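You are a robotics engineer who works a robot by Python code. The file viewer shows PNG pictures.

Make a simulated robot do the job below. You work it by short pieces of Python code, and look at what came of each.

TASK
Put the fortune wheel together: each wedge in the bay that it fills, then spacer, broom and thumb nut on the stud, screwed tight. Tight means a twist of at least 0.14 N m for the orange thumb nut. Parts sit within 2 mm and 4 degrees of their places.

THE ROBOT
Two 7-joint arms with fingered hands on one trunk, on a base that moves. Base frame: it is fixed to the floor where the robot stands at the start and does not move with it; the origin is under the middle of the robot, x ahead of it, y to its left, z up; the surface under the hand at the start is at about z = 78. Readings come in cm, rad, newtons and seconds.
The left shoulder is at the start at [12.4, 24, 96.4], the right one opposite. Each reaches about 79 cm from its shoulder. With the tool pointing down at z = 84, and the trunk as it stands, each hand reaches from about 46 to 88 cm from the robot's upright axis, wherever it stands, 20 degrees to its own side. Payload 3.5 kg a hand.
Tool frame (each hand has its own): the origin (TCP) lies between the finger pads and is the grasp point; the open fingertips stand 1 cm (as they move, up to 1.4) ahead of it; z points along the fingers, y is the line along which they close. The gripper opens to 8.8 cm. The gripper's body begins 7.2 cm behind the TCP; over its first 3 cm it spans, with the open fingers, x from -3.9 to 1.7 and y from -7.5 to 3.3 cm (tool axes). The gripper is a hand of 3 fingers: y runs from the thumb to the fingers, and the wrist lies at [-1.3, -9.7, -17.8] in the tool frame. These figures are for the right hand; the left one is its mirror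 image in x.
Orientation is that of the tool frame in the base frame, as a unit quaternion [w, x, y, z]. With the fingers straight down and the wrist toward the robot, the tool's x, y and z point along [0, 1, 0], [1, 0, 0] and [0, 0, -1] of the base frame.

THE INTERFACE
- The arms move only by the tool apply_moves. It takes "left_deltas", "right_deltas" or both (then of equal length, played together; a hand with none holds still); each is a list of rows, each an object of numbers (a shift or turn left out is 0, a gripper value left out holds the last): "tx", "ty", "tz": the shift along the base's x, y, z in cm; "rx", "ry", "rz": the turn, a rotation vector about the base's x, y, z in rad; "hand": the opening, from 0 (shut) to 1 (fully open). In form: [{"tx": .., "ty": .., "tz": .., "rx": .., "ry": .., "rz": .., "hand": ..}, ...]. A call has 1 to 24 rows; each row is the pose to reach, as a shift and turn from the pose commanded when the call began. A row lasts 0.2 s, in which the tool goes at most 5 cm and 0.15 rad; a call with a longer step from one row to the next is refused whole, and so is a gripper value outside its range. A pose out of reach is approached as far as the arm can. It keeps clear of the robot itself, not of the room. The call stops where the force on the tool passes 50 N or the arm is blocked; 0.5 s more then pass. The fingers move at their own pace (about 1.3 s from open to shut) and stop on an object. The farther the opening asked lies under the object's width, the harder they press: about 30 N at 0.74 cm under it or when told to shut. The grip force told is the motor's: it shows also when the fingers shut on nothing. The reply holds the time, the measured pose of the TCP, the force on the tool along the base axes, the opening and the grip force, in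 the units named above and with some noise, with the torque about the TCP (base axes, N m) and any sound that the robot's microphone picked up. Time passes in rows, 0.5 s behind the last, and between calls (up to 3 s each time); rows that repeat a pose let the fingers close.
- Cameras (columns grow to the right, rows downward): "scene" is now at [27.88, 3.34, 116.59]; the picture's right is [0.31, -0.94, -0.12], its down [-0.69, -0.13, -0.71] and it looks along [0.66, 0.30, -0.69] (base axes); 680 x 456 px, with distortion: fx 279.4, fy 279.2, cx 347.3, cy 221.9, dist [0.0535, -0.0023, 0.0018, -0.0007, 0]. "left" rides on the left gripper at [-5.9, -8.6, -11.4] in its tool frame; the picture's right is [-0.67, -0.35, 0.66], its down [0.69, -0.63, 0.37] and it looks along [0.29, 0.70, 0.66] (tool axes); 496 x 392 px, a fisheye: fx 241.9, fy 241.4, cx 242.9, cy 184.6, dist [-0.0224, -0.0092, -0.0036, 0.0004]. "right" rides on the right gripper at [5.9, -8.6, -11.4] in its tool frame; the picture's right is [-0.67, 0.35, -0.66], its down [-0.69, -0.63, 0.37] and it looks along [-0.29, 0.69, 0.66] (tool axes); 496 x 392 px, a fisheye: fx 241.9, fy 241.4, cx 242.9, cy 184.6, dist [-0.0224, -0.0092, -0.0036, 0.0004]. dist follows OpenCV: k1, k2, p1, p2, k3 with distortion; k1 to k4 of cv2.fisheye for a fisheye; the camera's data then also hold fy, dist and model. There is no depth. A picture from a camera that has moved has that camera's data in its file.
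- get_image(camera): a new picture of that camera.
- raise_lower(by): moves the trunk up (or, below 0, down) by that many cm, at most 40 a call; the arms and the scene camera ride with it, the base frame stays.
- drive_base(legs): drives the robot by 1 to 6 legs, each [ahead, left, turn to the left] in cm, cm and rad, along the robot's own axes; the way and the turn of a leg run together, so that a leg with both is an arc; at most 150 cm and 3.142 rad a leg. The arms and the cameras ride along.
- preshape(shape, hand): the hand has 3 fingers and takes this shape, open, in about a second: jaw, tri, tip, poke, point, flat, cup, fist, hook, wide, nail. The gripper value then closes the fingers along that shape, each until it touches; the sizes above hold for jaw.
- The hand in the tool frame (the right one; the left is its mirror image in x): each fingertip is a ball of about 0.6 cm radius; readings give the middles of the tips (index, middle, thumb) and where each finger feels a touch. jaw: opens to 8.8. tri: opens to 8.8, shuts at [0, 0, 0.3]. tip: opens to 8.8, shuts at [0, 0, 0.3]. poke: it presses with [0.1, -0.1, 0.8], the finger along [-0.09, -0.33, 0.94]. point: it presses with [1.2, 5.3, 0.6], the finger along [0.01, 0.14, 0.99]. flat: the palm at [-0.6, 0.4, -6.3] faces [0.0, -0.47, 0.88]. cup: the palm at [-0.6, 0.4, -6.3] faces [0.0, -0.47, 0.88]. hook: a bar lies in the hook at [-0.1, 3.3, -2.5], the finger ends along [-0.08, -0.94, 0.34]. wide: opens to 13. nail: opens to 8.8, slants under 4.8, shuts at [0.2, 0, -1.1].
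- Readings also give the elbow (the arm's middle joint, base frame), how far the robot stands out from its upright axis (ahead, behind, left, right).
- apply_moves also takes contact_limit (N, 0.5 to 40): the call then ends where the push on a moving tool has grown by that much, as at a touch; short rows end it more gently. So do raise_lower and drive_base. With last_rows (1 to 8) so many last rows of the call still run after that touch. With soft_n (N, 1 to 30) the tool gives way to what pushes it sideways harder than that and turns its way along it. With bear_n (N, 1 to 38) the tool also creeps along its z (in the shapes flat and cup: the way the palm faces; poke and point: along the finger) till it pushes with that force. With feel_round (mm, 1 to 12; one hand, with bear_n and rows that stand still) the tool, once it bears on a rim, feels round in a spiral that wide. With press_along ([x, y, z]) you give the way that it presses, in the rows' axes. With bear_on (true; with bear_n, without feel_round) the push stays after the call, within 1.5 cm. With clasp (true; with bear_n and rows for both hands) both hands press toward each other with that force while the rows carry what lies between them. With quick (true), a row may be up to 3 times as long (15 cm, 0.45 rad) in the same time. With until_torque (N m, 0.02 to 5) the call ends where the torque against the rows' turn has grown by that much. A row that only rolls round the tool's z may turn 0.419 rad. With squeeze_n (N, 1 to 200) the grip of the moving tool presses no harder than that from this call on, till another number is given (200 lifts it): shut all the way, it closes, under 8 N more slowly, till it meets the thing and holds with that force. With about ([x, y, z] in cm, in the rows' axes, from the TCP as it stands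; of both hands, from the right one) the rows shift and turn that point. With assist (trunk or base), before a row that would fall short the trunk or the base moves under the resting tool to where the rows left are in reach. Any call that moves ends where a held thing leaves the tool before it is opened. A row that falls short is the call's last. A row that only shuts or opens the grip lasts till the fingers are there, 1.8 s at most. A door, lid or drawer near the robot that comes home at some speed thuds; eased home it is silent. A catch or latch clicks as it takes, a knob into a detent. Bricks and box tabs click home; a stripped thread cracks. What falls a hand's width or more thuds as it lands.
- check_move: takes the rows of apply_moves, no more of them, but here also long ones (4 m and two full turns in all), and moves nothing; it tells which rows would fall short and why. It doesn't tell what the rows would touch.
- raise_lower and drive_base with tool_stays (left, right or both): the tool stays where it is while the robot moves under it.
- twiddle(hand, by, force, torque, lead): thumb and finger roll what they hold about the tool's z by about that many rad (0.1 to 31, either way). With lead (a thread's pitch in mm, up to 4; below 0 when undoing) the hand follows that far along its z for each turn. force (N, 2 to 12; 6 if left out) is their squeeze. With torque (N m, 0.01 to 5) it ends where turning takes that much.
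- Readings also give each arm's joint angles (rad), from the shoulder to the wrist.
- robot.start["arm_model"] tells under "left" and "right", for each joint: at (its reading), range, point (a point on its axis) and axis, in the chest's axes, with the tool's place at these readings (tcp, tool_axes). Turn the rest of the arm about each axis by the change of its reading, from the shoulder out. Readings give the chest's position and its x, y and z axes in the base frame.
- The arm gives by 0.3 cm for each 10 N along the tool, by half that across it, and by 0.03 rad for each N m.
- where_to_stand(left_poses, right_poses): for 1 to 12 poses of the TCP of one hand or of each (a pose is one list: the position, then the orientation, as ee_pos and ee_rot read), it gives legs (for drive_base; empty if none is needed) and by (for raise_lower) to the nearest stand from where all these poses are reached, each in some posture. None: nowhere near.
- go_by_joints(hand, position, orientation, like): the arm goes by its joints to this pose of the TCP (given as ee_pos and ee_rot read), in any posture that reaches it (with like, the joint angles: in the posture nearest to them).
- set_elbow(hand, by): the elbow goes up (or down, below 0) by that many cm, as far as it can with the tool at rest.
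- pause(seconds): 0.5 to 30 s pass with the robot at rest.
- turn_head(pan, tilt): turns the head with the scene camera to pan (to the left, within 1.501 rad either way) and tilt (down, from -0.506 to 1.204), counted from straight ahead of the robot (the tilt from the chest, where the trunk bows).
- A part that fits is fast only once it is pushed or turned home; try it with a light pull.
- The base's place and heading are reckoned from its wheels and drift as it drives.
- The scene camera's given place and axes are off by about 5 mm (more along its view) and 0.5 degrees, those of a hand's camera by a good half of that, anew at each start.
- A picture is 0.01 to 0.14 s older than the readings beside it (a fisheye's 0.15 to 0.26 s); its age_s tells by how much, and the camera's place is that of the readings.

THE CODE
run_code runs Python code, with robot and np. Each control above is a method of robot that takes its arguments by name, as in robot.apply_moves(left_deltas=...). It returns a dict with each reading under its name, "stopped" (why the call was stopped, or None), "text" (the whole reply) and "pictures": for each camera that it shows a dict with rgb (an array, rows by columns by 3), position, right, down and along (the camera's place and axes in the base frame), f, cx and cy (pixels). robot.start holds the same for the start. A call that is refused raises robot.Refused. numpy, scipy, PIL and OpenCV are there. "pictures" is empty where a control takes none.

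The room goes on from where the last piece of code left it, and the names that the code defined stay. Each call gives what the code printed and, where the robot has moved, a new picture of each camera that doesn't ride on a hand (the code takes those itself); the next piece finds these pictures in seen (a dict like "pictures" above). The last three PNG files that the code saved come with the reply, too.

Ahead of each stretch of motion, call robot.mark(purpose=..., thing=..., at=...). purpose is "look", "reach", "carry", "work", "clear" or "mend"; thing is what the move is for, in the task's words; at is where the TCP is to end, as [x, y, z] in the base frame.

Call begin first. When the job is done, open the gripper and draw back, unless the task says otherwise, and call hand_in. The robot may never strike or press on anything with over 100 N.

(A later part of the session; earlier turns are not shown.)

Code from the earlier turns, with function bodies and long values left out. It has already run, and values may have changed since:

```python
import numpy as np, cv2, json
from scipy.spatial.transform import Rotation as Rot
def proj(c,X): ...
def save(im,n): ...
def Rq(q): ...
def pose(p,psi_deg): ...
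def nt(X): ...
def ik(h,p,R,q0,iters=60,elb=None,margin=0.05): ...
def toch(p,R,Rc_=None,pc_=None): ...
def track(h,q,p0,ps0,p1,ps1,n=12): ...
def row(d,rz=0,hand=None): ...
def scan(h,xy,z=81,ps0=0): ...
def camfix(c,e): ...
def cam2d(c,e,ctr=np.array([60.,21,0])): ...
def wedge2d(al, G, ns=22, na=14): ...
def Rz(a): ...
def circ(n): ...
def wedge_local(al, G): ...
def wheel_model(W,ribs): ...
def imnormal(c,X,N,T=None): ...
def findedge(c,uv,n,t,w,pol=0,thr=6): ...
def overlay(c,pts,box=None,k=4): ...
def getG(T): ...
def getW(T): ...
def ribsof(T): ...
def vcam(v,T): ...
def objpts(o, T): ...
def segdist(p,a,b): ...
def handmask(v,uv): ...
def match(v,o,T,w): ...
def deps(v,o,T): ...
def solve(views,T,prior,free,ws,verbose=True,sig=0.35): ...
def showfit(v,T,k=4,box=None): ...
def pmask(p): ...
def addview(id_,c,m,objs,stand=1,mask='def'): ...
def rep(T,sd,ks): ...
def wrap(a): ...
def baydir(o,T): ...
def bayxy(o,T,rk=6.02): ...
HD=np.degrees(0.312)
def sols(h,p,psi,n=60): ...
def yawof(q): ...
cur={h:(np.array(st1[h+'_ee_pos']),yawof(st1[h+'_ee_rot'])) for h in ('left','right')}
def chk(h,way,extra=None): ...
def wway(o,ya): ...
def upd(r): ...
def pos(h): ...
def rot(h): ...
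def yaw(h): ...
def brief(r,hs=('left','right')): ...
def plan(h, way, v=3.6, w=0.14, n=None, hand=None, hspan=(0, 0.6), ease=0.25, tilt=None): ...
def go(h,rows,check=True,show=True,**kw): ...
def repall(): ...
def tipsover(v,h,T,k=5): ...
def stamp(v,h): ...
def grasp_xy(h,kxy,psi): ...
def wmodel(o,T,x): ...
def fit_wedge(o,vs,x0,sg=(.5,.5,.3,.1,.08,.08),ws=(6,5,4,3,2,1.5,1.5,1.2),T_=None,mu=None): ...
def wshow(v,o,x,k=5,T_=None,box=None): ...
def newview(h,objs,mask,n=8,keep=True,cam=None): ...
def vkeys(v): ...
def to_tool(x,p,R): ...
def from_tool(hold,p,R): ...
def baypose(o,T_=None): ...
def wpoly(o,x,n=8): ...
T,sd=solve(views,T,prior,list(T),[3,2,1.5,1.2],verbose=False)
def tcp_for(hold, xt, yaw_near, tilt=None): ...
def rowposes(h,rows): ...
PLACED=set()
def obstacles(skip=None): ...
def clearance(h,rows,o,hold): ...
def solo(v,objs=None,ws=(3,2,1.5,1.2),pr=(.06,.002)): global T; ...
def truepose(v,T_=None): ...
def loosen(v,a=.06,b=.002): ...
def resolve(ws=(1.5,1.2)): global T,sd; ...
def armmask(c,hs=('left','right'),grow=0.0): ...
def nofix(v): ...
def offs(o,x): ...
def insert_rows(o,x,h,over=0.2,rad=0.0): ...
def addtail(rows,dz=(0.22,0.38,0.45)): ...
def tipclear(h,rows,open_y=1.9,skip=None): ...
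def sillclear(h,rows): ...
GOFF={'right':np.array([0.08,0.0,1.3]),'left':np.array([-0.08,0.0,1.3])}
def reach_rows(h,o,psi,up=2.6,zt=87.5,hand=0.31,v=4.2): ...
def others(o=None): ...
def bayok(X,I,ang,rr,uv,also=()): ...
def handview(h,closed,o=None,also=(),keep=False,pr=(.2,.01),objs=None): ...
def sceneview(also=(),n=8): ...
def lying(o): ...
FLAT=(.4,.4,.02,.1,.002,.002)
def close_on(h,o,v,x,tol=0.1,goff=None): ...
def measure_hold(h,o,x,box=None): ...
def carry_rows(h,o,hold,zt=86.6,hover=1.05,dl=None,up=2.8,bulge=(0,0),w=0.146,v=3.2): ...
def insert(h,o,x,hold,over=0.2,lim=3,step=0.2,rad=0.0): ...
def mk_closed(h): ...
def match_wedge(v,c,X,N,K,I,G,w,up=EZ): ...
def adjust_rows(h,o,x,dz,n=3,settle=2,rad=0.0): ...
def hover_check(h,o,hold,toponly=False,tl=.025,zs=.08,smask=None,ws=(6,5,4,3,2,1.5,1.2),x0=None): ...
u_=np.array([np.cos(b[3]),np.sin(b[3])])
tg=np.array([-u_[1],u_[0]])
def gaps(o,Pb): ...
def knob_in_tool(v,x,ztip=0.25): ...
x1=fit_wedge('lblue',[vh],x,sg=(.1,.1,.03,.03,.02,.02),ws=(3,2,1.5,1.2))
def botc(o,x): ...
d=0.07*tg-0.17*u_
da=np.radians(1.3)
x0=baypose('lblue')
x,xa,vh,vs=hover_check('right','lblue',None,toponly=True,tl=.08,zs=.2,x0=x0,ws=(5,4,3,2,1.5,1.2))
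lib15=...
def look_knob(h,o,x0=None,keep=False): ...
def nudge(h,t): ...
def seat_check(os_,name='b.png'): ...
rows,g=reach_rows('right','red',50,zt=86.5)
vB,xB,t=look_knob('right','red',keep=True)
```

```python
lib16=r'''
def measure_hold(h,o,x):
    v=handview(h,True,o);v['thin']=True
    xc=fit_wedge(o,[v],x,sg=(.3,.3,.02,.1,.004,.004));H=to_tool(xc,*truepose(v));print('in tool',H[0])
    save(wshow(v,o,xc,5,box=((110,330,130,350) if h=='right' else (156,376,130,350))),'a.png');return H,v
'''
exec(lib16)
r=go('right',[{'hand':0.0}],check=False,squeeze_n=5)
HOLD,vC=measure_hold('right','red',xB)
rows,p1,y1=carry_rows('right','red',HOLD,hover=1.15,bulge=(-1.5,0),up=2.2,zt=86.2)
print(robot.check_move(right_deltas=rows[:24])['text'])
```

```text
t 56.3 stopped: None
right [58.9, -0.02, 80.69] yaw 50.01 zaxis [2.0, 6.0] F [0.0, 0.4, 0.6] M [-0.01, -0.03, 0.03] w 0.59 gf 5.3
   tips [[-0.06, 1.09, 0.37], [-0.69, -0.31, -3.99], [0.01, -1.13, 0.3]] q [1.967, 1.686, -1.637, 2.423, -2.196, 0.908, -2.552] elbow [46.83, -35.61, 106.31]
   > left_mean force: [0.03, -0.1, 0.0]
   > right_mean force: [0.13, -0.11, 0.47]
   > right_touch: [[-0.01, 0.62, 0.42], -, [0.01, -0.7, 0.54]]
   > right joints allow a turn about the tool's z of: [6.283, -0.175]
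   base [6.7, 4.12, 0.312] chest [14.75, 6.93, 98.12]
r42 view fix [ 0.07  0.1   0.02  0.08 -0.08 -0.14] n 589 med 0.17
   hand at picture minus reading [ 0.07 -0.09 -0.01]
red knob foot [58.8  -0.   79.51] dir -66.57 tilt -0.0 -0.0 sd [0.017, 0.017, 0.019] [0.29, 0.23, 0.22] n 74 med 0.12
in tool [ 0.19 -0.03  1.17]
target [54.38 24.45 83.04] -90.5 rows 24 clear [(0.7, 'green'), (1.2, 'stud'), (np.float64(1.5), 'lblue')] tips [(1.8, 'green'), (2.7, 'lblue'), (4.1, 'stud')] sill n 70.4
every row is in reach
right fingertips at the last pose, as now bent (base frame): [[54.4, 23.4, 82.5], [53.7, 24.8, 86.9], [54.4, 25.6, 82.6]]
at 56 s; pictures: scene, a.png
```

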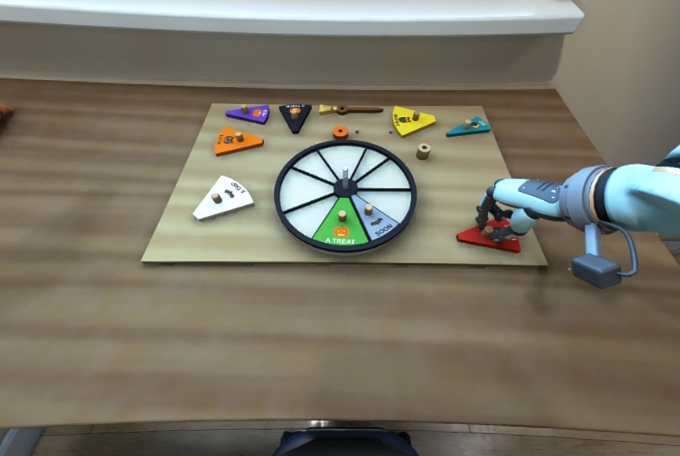

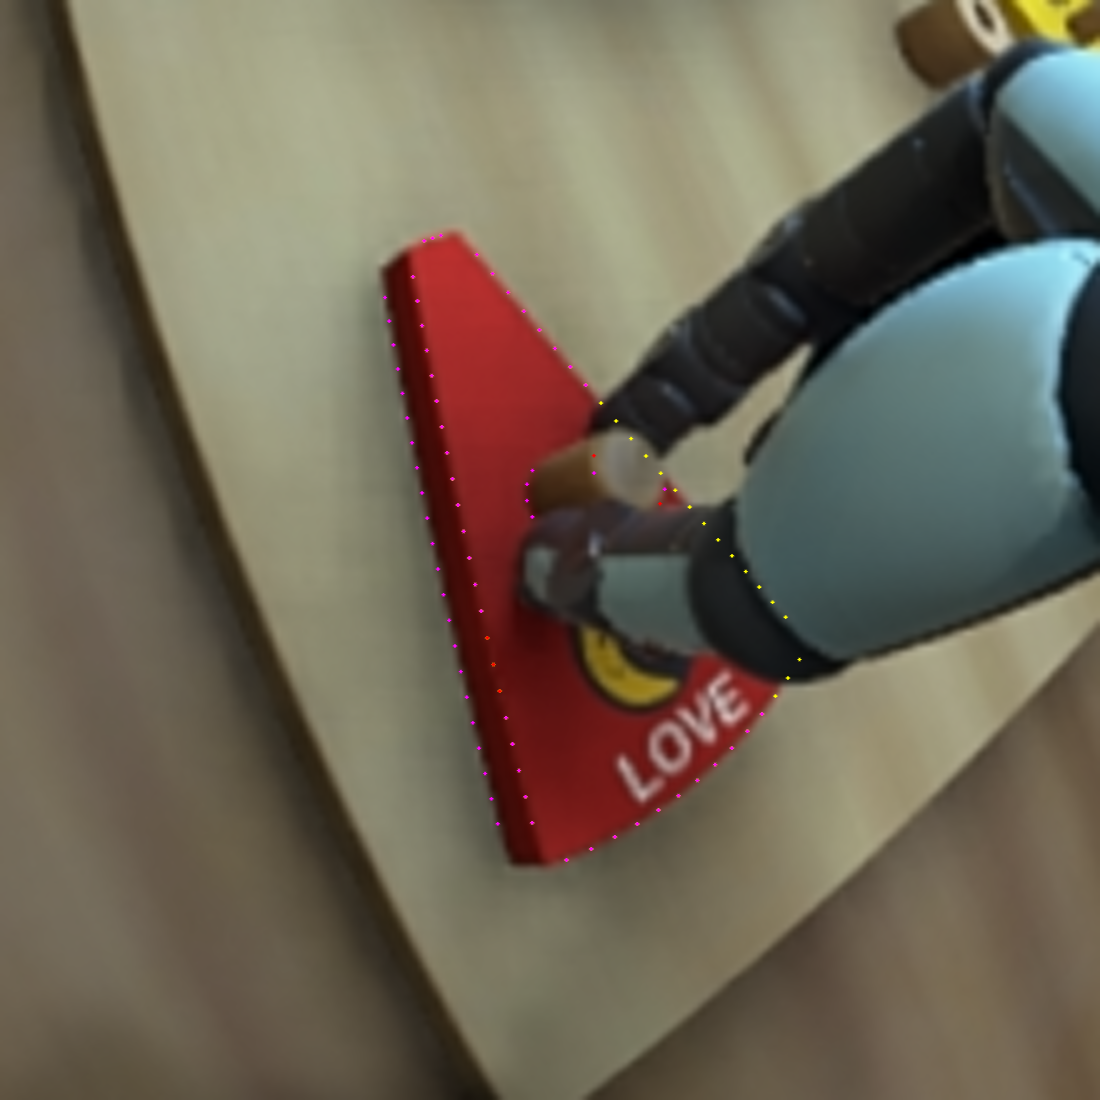

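```python
rows,p1,y1=carry_rows('right','red',HOLD,hover=1.15,bulge=(-1.5,0),up=2.2,zt=86.9)
robot.mark(purpose="carry",thing="red wedge",at=[p1[0],p1[1],p1[2]-1.15])
r=go('right',rows)
if r and r['stopped'] is None:
    x,xa,vh,vs=hover_check('right','red',HOLD,tl=.015,zs=.05);print(gaps('red',botc('red',x)))
    print('image change',np.abs(vh['c']['rgb'][200:280,190:225]-vC['c']['rgb'][200:280,190:225]).mean())
```

```text
target [54.38 24.45 83.04] -90.5 rows 24 clear [(0.9, 'green'), (1.3, 'stud'), (np.float64(2.2), 'lblue')] tips [(1.9, 'green'), (3.4, 'lblue'), (4.1, 'stud')] sill n 70.4
t 61.4 stopped: None
right [54.54, 24.55, 83.08] yaw -90.23 zaxis [2.0, 2.0] F [-0.9, 0.4, -0.4] M [-0.01, 0.0, 0.0] w 0.71 gf 2.6
   tips [[0.09, 1.01, 0.38], [-0.68, -0.16, -4.54], [0.0, -1.01, 0.29]] q [2.302, 0.195, -1.733, 1.052, -2.121, 2.574, -1.07] elbow [49.59, 6.11, 106.62]
   > right_touch: [[0.11, 0.54, 0.34], -, [0.05, -0.63, 0.3]]
   > right joints allow a turn about the tool's z of: [3.491, -2.967]
   base [6.7, 4.12, 0.312] chest [14.6, 7.02, 98.17]
r43 view fix [-0.01 -0.07  0.01  0.04  0.01  0.1 ] n 425 med 0.16
   hand at picture minus reading [ 0.06 -0.05  0.02]
s44 view fix [ 0.    0.02 -0.01 -0.04  0.07 -0.05] n 259 med 0.11
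red knob foot [54.69 24.4  81.99] dir 153.13 tilt 0.1 -0.2 sd [0.028, 0.028, 0.038] [0.52, 0.71, 0.62] n 77 med 0.19
  vs bay: radial -0.15 tangential 0.01 height 1.27 angle 0.28
   in tool [0.1  0.1  1.11]
red knob foot [54.67 24.4  81.96] dir 153.49 tilt -0.3 -0.4 sd [0.02, 0.024, 0.029] [0.45, 0.58, 0.58] n 118 med 0.22
  vs bay: radial -0.13 tangential 0.03 height 1.24 angle 0.64
   corner heights [1.2  1.21 1.22 1.28 1.28]
[[ 0.16  5.79 10.23  1.2 ]
 [ 3.17  3.03 10.21  1.21]
 [ 5.9  -0.   10.21  1.22]
 [ 0.92  0.09  1.97  1.28]
 [ 0.06  0.95  1.98  1.28]]
image change 22.850416
at 61 s; pictures: scene, a.png, b.png
```

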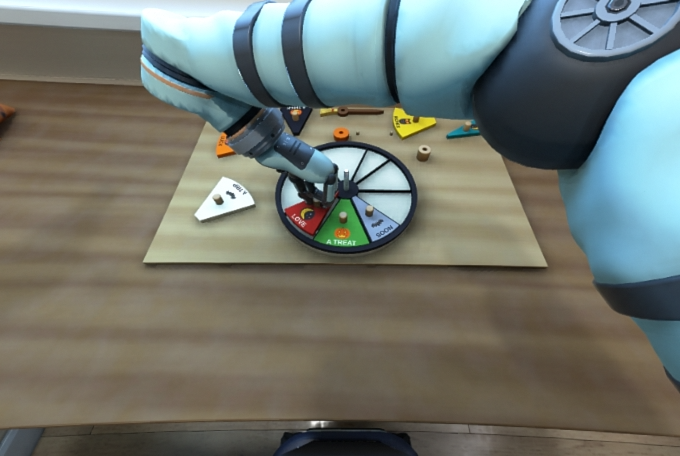

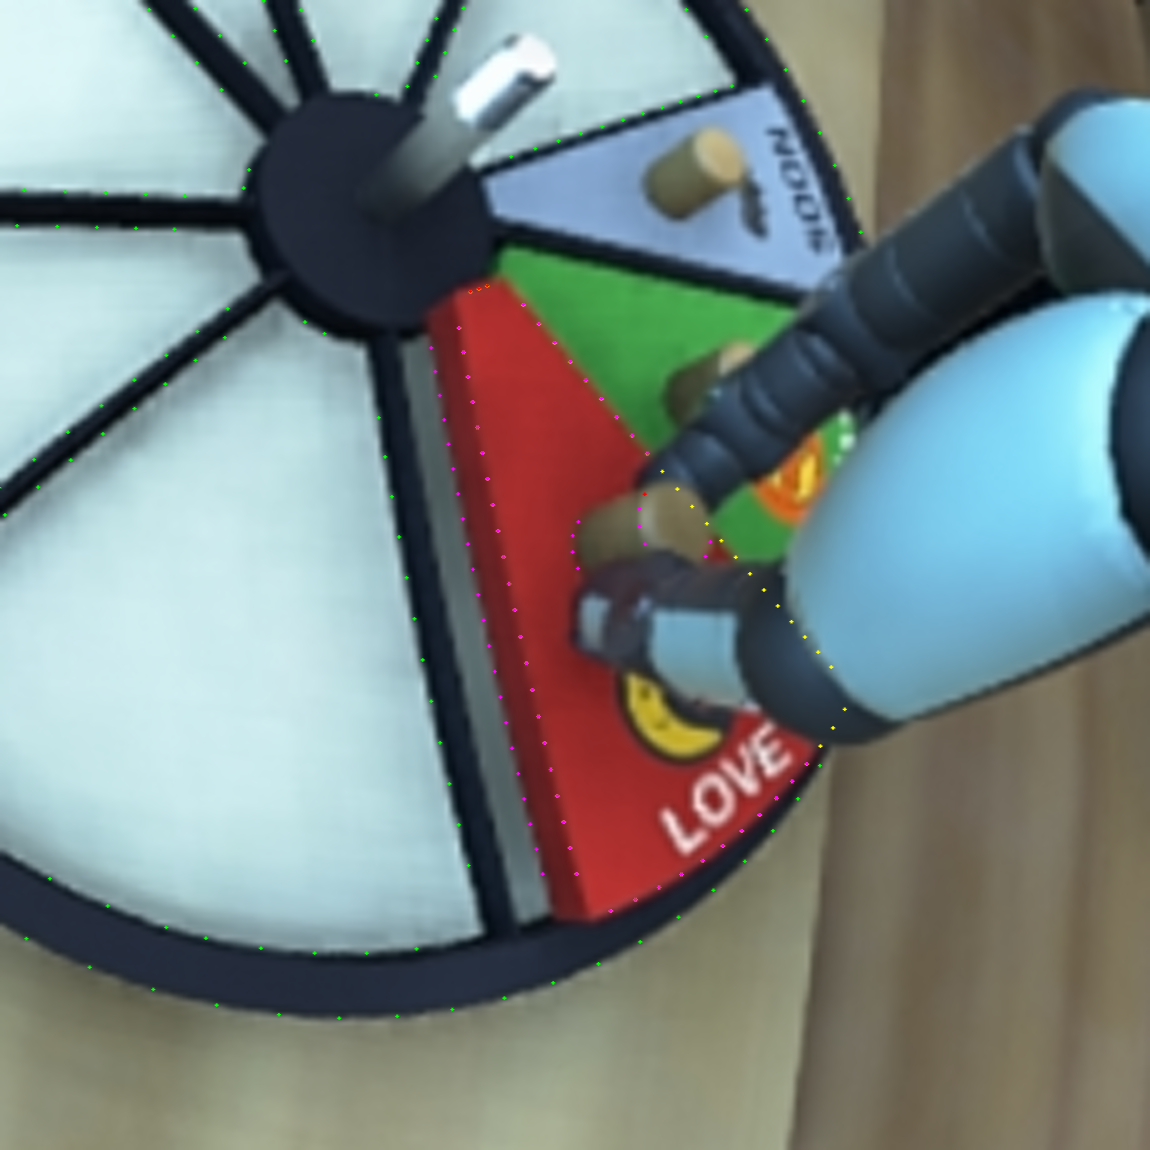

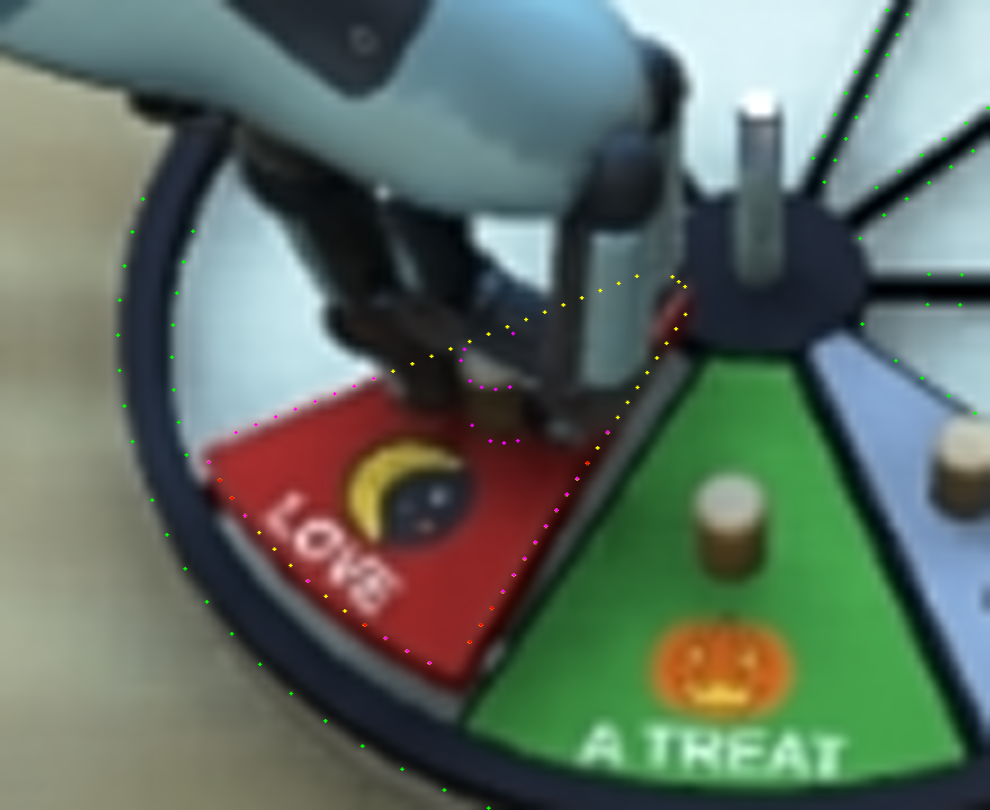

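```python
lib17=r'''
def insert(h,o,x,hold,over=0.2,lim=3,step=0.2,rad=-0.03):
    b=baypose(o);tot=x[2]-b[2]+over
    zs=np.r_[0.03,0.12,np.linspace(0.12,tot,int(np.ceil((tot-0.12)/step))+1)[1:]] if tot>0.3 else np.array([0.03,tot/2,tot])
    rows=adjust_rows(h,o,x,-zs,n=1,rad=rad)
    z0=pos(h)[2];r=go(h,rows,contact_limit=lim);print('went down %.2f of %.2f'%(z0-pos(h)[2],tot-over))
    out=hover_check(h,o,hold,toponly=True,tl=.03,zs=.1);print(gaps(o,botc(o,out[0])));return out
'''
exec(lib17)
x[3]=0.5*(x[3]+xa[3]);HOLD=to_tool(x,*truepose(vh))
x,xa,vh,vs=insert('right','red',x,HOLD)
```

```text
t 63.3 stopped: stopped in row 7 (right hand): the force on the tool changed by as much as was asked; the commanded pose now lies on the row's line, as far along as the tool got
right [54.35, 24.71, 82.1] yaw -90.57 zaxis [2.0, -0.0] F [-0.1, 0.3, -1.6] M [0.03, -0.02, -0.04] w 0.66 gf 2.8
   tips [[0.09, 1.01, 0.38], [-0.68, -0.16, -4.54], [0.0, -1.01, 0.29]] q [2.283, 0.183, -1.73, 1.045, -2.121, 2.562, -1.045] elbow [49.54, 6.35, 105.96]
   > right_touch: [[0.11, 0.59, 0.47], -, [0.18, -0.56, 0.33]]
   > right joints allow a turn about the tool's z of: [3.491, -2.967]
   > stopped in row 7 (right hand): the force on the tool changed by as much as was asked; the commanded pose now lies on the row's line, as far along as the tool got
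   base [6.7, 4.12, 0.312] chest [14.58, 7.01, 98.17]
went down 0.98 of 1.24
r45 view fix [-0.06 -0.03  0.09 -0.07 -0.02  0.1 ] n 396 med 0.17
   hand at picture minus reading [ 0.03 -0.05 -0.1 ]
s46 view fix [ 0.    0.02 -0.01 -0.04  0.06 -0.07] n 232 med 0.10
red knob foot [54.55 24.56 80.95] dir 153.13 tilt -0.6 0.0 sd [0.033, 0.034, 0.045] [0.72, 1.03, 0.79] n 55 med 0.11
  vs bay: radial 0.05 tangential -0.06 height 0.23 angle 0.27
   in tool [0.16 0.1  1.06]
red knob foot [54.56 24.56 80.95] dir 152.89 tilt -0.2 0.0 sd [0.018, 0.026, 0.03] [0.5, 0.63, 0.69] n 98 med 0.12
  vs bay: radial 0.04 tangential -0.07 height 0.24 angle 0.04
   corner heights [0.22 0.23 0.24 0.24 0.24]
[[ 0.07  5.96 10.41  0.22]
 [ 3.1   3.22 10.39  0.23]
 [ 5.84  0.2  10.37  0.24]
 [ 0.92  0.2   2.14  0.24]
 [ 0.06  1.06  2.17  0.24]]
at 63 s; pictures: scene, a.png, b.png
```

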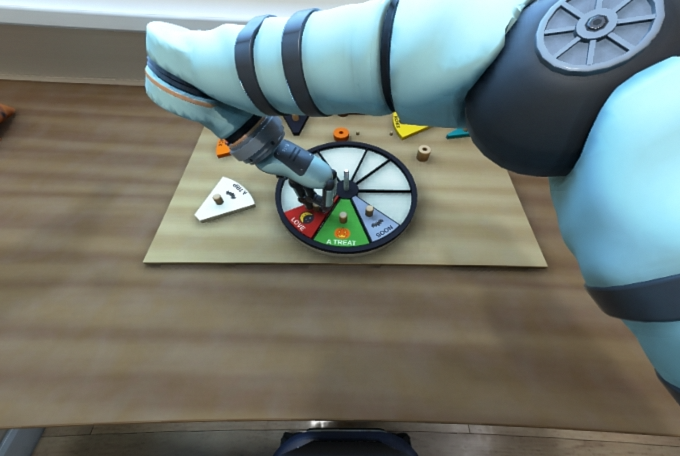

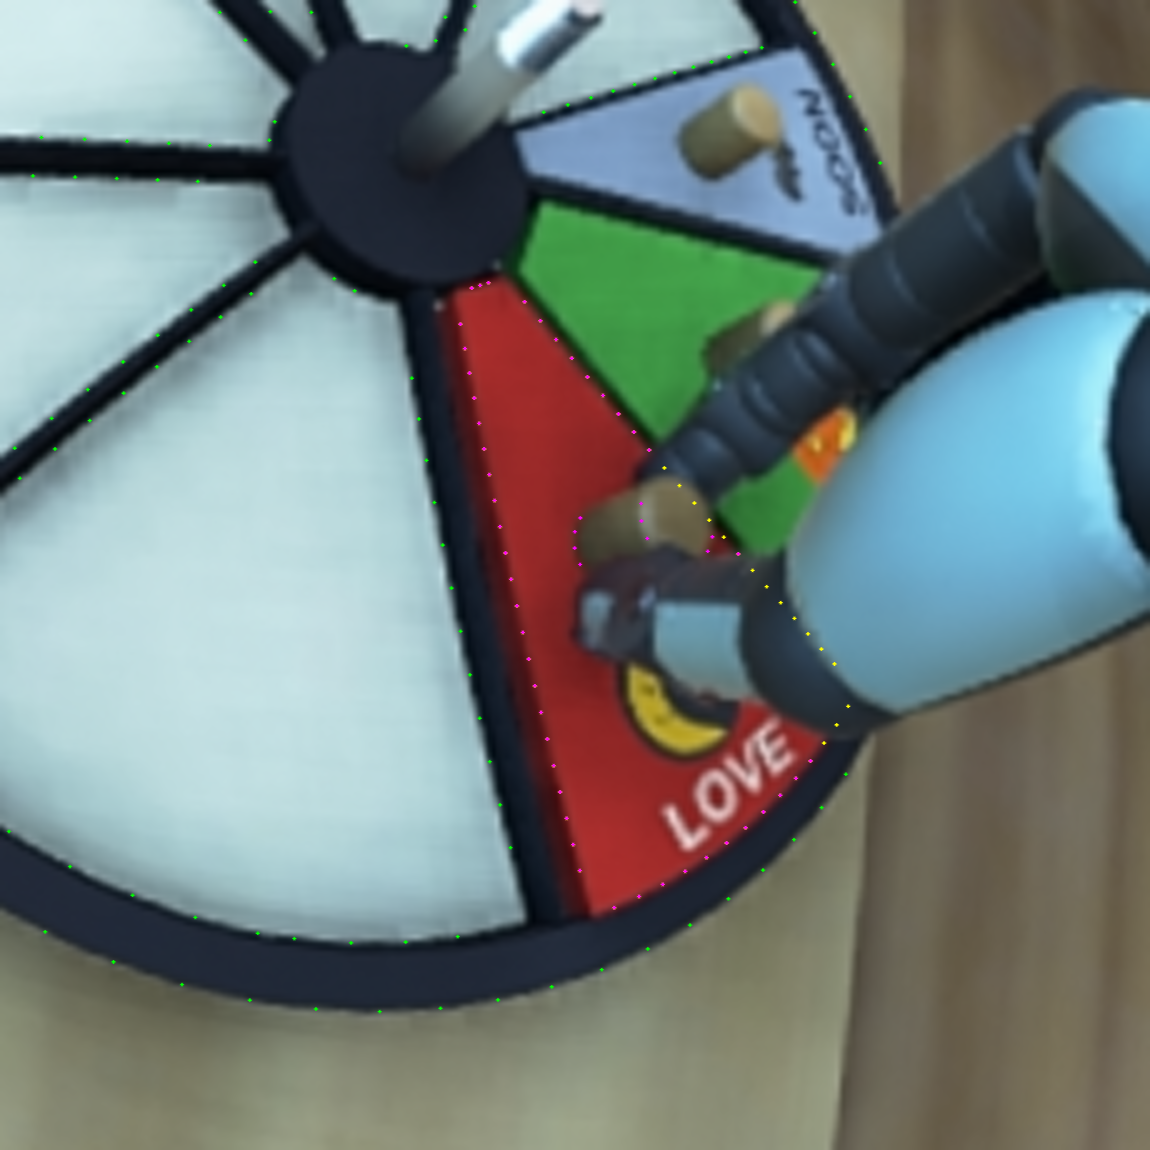

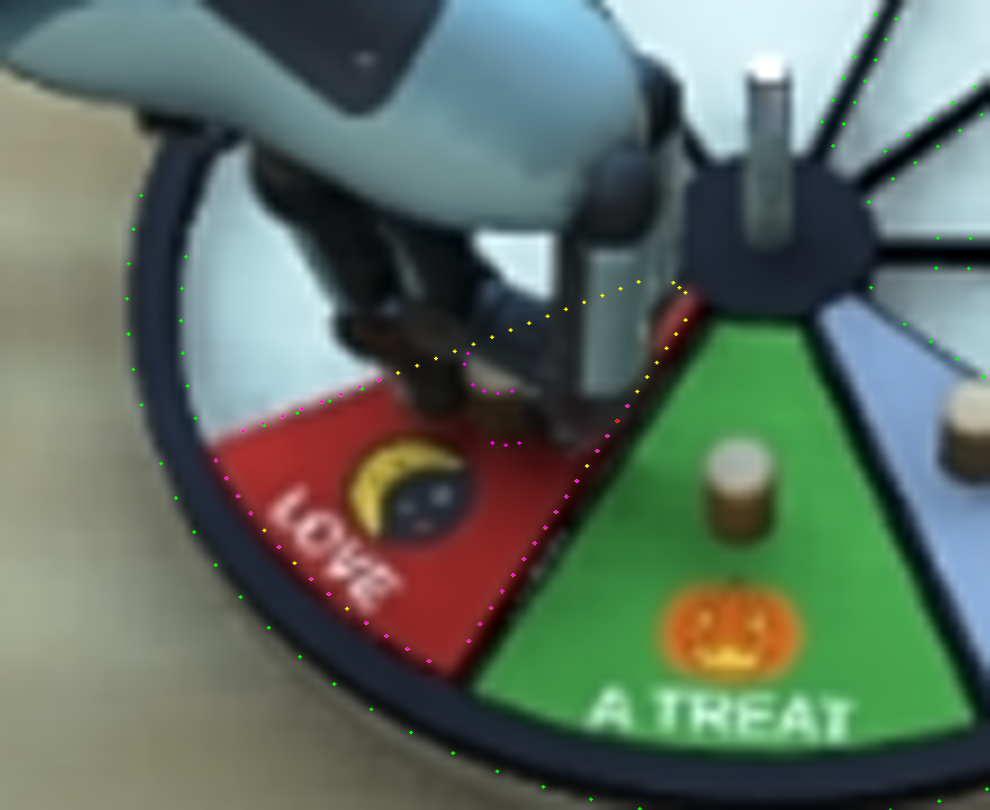

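```python
b=baypose('red');u_=np.array([np.cos(b[3]),np.sin(b[3])]);tg=np.array([-u_[1],u_[0]]);d=0.05*tg-0.05*u_
r=go('right',[{'tx':d[0],'ty':d[1],'tz':-0.12},{'tx':d[0],'ty':d[1],'tz':-0.22},{'tx':d[0],'ty':d[1],'tz':-0.22,'hand':0.29}],check=False)
PLACED.add('red')
robot.mark(purpose="clear",thing="red wedge",at=list(pos('right')+[0,0,4]))
rows,g=reach_rows('right','teal',3,up=4,zt=89.5)
print(robot.check_move(right_deltas=rows[:24])['text'])
```

```text
t 65.4 stopped: None
right [54.31, 24.57, 82.02] yaw -90.57 zaxis [2.0, -0.0] F [-0.8, 0.0, 0.4] M [-0.01, 0.05, 0.0] w 2.2 gf 0.1
   tips [[-0.06, 1.97, 0.43], [-0.64, -0.28, -4.01], [0.02, -1.88, 0.29]] q [2.278, 0.188, -1.726, 1.054, -2.122, 2.559, -1.037] elbow [49.55, 5.9, 106.28]
   > right joints allow a turn about the tool's z of: [3.491, -2.967]
   base [6.7, 4.12, 0.312] chest [14.59, 7.01, 98.17]
grasp [82.1   4.83 80.79] rows 20 tips [(0.5, 'teal'), (0.6, 'red'), (1.2, 'green')] sill n 84.6
every row is in reach
right fingertips at the last pose, as now bent (base frame): [[84.0, 4.9, 80.4], [81.8, 4.1, 84.8], [80.2, 4.7, 80.5]]
at 65 s; pictures: scene
```

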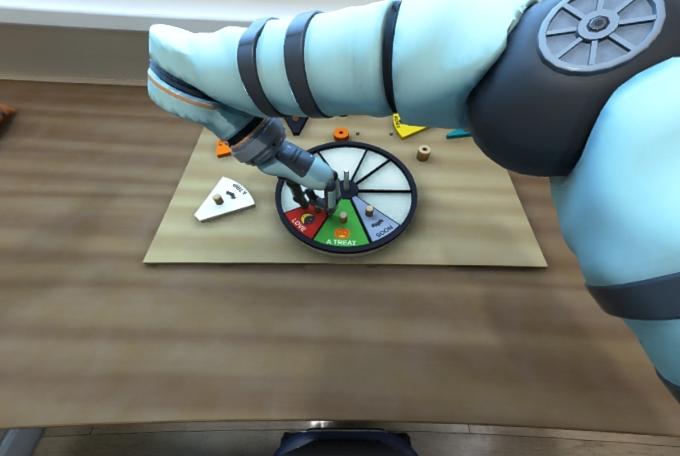

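```python
robot.mark(purpose="reach",thing="teal wedge",at=list(g))
r=go('right',rows)
vB,xB,t=look_knob('right','teal',keep=True)
vs=seat_check(['green','lblue','red'])
```

```text
t 69.6 stopped: None
right [82.02, 4.85, 80.69] yaw 2.27 zaxis [-3.0, -6.0] F [0.6, 0.6, 0.0] M [-0.01, -0.03, 0.0] w 2.34 gf 0.0
   tips [[-0.07, 2.04, 0.42], [-0.64, -0.28, -4.01], [-0.06, -1.97, 0.32]] q [2.066, 1.075, -1.763, 1.47, -2.236, 1.203, -2.18] elbow [56.29, -19.71, 106.34]
   > right joints allow a turn about the tool's z of: [1.396, -0.524]
   base [6.7, 4.12, 0.312] chest [14.82, 6.79, 98.1]
r47 view fix [ 0.21  0.11 -0.21 -0.06 -0.03  0.2 ] n 216 med 0.23
   hand at picture minus reading [-0.14 -0.16  0.23]
teal knob foot [82.01  4.97 79.52] dir -49.56 tilt 0.0 0.0 sd [0.025, 0.019, 0.02] [0.55, 0.11, 0.11] n 51 med 0.19
   knob in tool [0.28 0.15 1.4 ] want [ 0.13 -0.08  1.27]
s48 view fix [ 0.    0.02 -0.01 -0.02  0.08 -0.03] n 397 med 0.10
green knob foot [54.08 20.3  80.72] dir -165.67 tilt 0.1 0.2 sd [0.081, 0.036, 0.113] [0.52, 1.35, 0.88] n 82 med 0.06
  vs bay: radial 0.00 tangential -0.07 height 0.00 angle -0.27
lblue knob foot [56.3  17.04 80.75] dir -127.20 tilt 0.5 0.1 sd [0.084, 0.039, 0.12] [0.77, 1.15, 1.25] n 74 med 0.07
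  vs bay: radial -0.08 tangential -0.03 height 0.03 angle -0.08
red knob foot [54.61 24.5  80.79] dir 152.84 tilt 1.7 -0.7 sd [0.081, 0.057, 0.119] [0.93, 1.22, 1.2] n 77 med 0.28
  vs bay: radial -0.03 tangential -0.04 height 0.07 angle -0.02
at 70 s; pictures: scene, a.png, b.png
```

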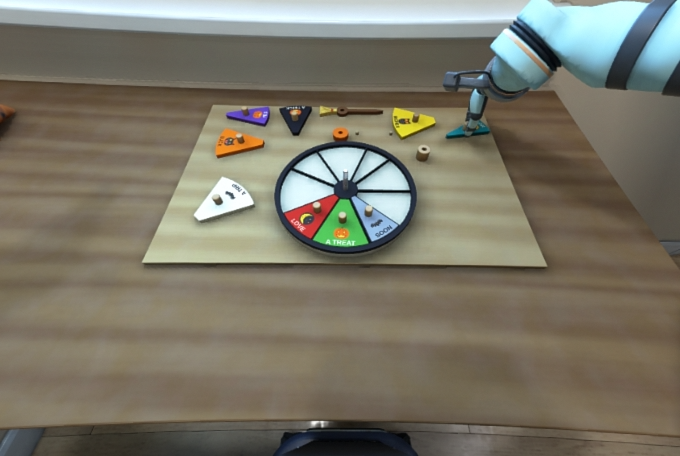

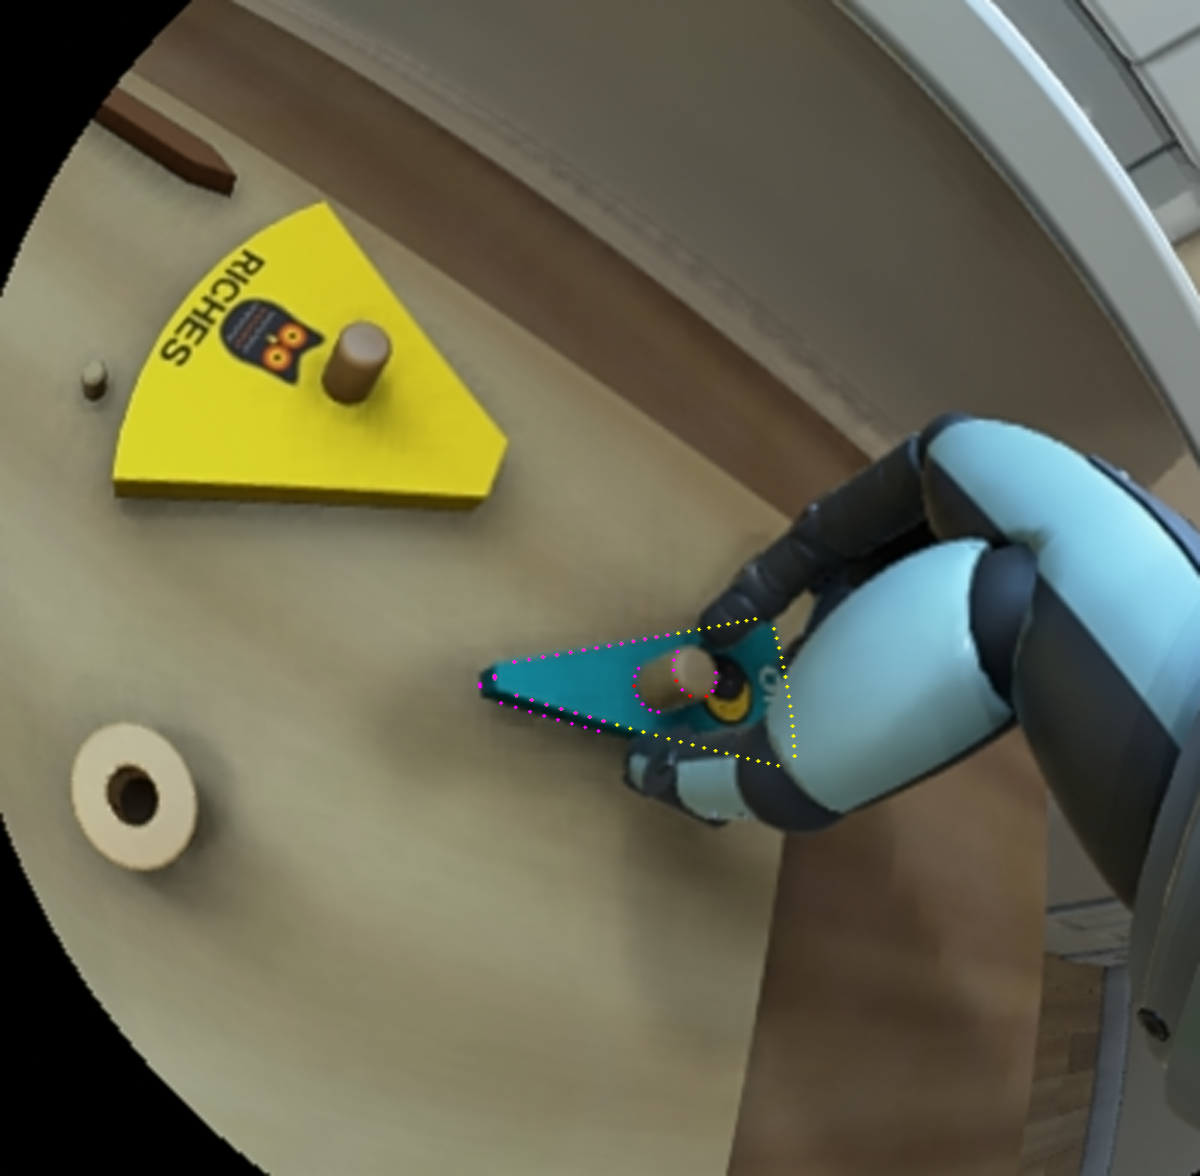

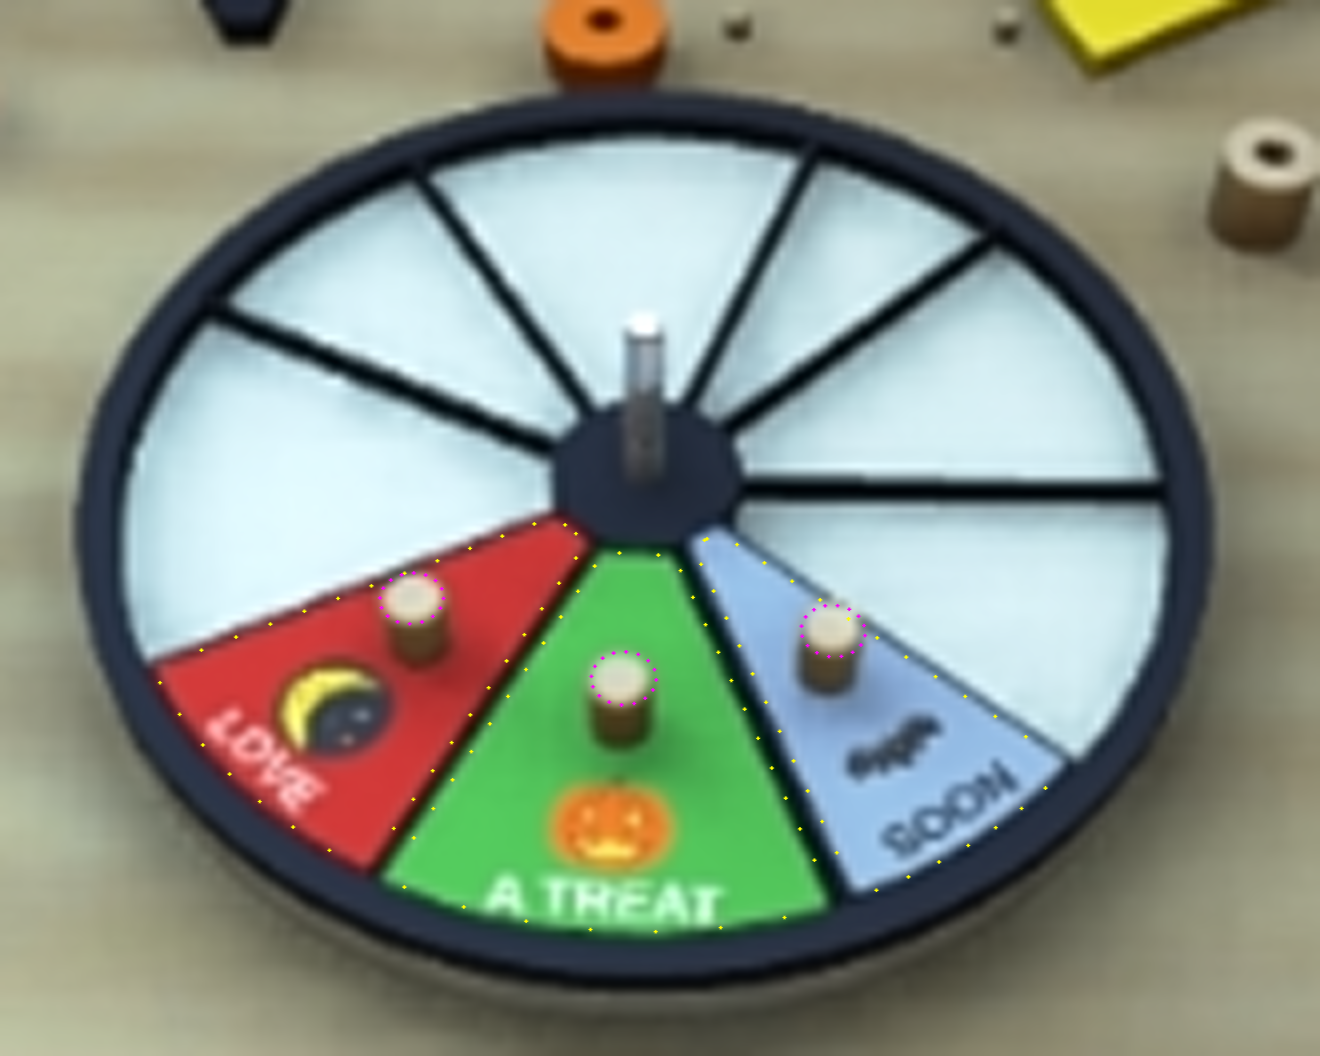

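```python
d=rot('right')@np.array([0.08,0.1,0.03])
r=go('right',[{'tx':d[0],'ty':d[1],'tz':d[2],'hand':0.25},{'tx':d[0],'ty':d[1],'tz':d[2],'hand':0.22}],check=False)
vB,xB,t=look_knob('right','teal')
```

```text
t 70.6 stopped: None
right [82.07, 4.84, 80.74] yaw 2.27 zaxis [-3.0, -6.0] F [-0.4, 0.5, -0.2] M [0.04, 0.05, -0.04] w 1.84 gf 0.0
   tips [[0.02, 1.49, 0.27], [-0.64, -0.28, -4.01], [0.05, -1.59, 0.26]] q [2.065, 1.072, -1.763, 1.463, -2.234, 1.199, -2.183] elbow [56.29, -19.71, 106.34]
   > right joints allow a turn about the tool's z of: [1.396, -0.524]
   base [6.7, 4.12, 0.312] chest [14.81, 6.79, 98.1]
r49 view fix [ 0.03  0.14  0.    0.07 -0.12  0.1 ] n 212 med 0.21
   hand at picture minus reading [-0.07 -0.1  -0.04]
teal knob foot [82.02  4.97 79.52] dir -49.47 tilt -0.0 0.0 sd [0.024, 0.019, 0.02] [0.54, 0.11, 0.11] n 50 med 0.16
   knob in tool [0.24 0.03 1.17] want [ 0.13 -0.08  1.27]
at 71 s; pictures: scene, a.png
```

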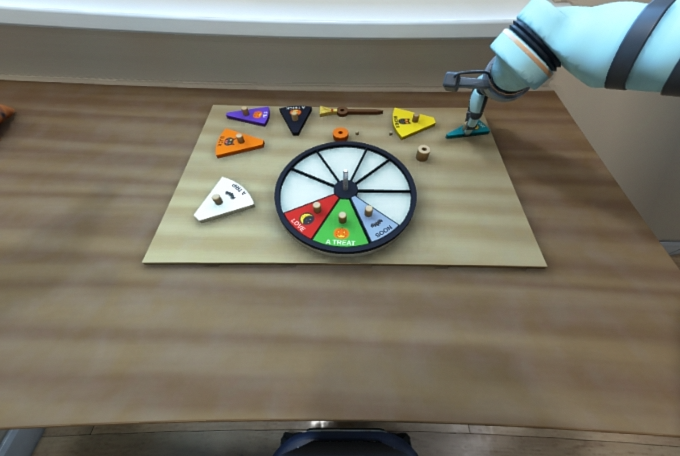

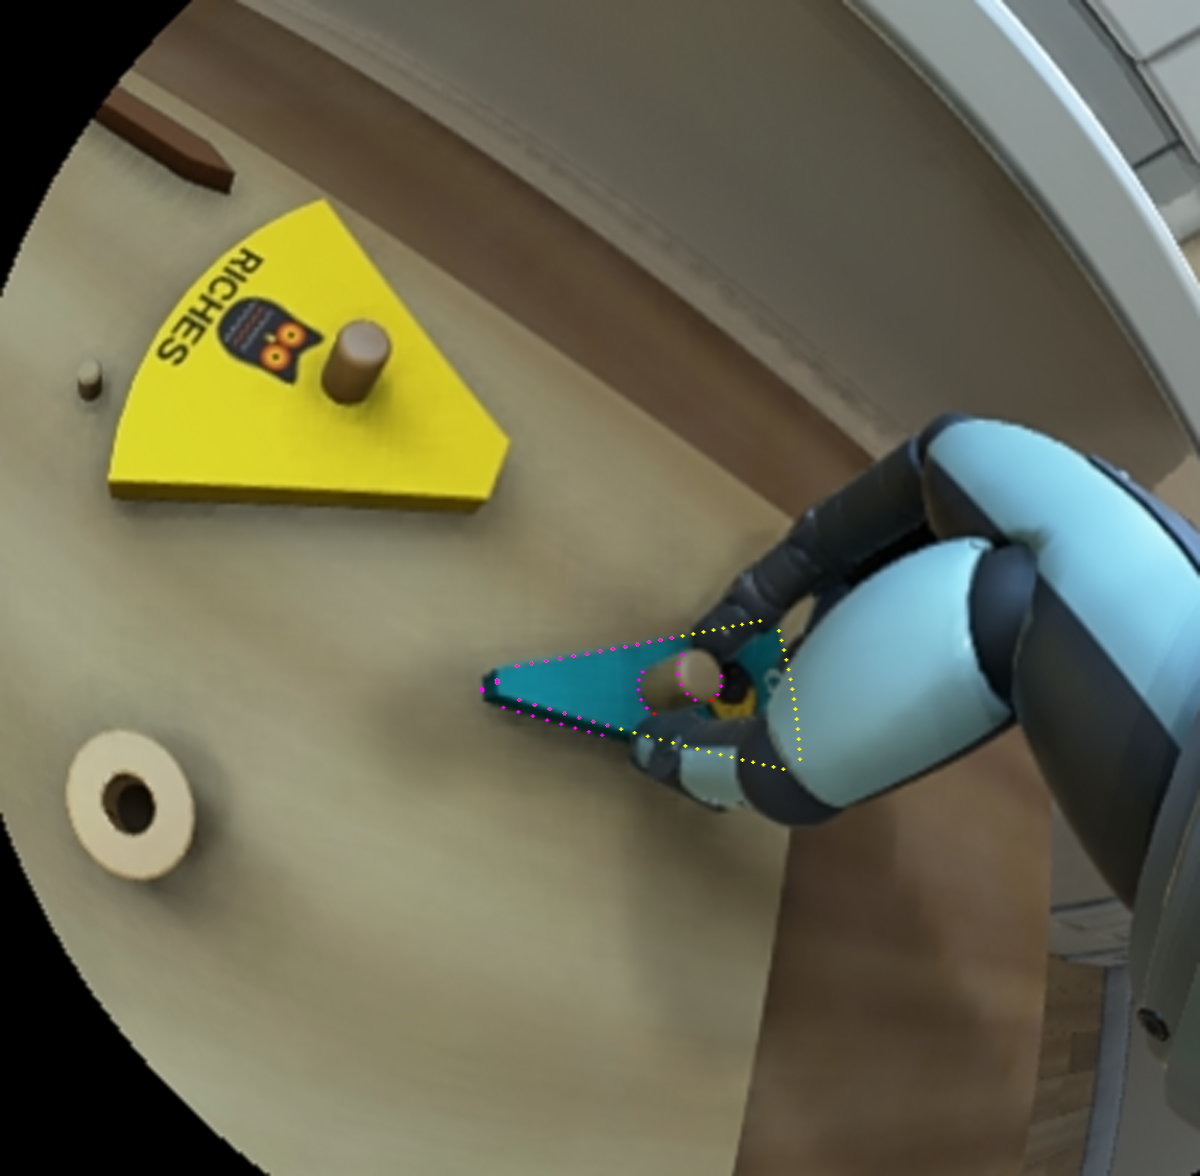

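```python
GOFF['right']=np.array([0.15,-0.03,1.25])
d=rot('right')@np.array([0.07,0.0,0.0])
r=go('right',[{'tx':d[0],'ty':d[1],'tz':d[2],'hand':0.21},{'tx':d[0],'ty':d[1],'tz':d[2],'hand':0.0}],check=False,squeeze_n=5)
HOLD,vC=measure_hold('right','teal',xB)
rows,p1,y1=carry_rows('right','teal',HOLD,hover=1.15,up=2.4,zt=85.6,v=2.8)
print(robot.check_move(right_deltas=rows[:24])['text'])
```

```text
t 71.9 stopped: None
right [82.24, 5.01, 80.74] yaw 2.27 zaxis [-3.0, -6.0] F [0.4, -0.9, 0.5] M [0.03, -0.01, 0.01] w 1.04 gf 4.8
   tips [[0.08, 0.99, 0.31], [-0.69, -0.27, -4.21], [0.02, -1.06, 0.18]] q [2.065, 1.068, -1.763, 1.459, -2.234, 1.201, -2.182] elbow [56.5, -19.79, 105.75]
   > right_touch: [[0.06, 0.51, 0.29], -, [0.05, -0.64, 0.2]]
   > right joints allow a turn about the tool's z of: [1.396, -0.524]
   base [6.7, 4.12, 0.312] chest [14.81, 6.79, 98.1]
r50 view fix [ 0.1   0.09 -0.01 -0.05  0.19  0.25] n 164 med 0.22
   hand at picture minus reading [-0.02 -0.14  0.06]
teal knob foot [82.06  4.97 79.52] dir -49.87 tilt 0.0 0.0 sd [0.023, 0.019, 0.02] [0.51, 0.23, 0.23] n 48 med 0.18
in tool [ 0.12 -0.15  1.27]
target [65.87 20.11 83.14] 36.2 rows 16 clear [(1.7, 'stud'), (np.float64(2.4), 'spacer'), (3.6, 'yellow')] tips [(3.6, 'stud'), (3.7, 'spacer'), (5.9, 'yellow')] sill n 84.8
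every row is in reach
right fingertips at the last pose, as now bent (base frame): [[66.6, 20.7, 82.8], [66.0, 19.3, 87.3], [64.9, 19.4, 82.9]]
at 72 s; pictures: scene, a.png
```

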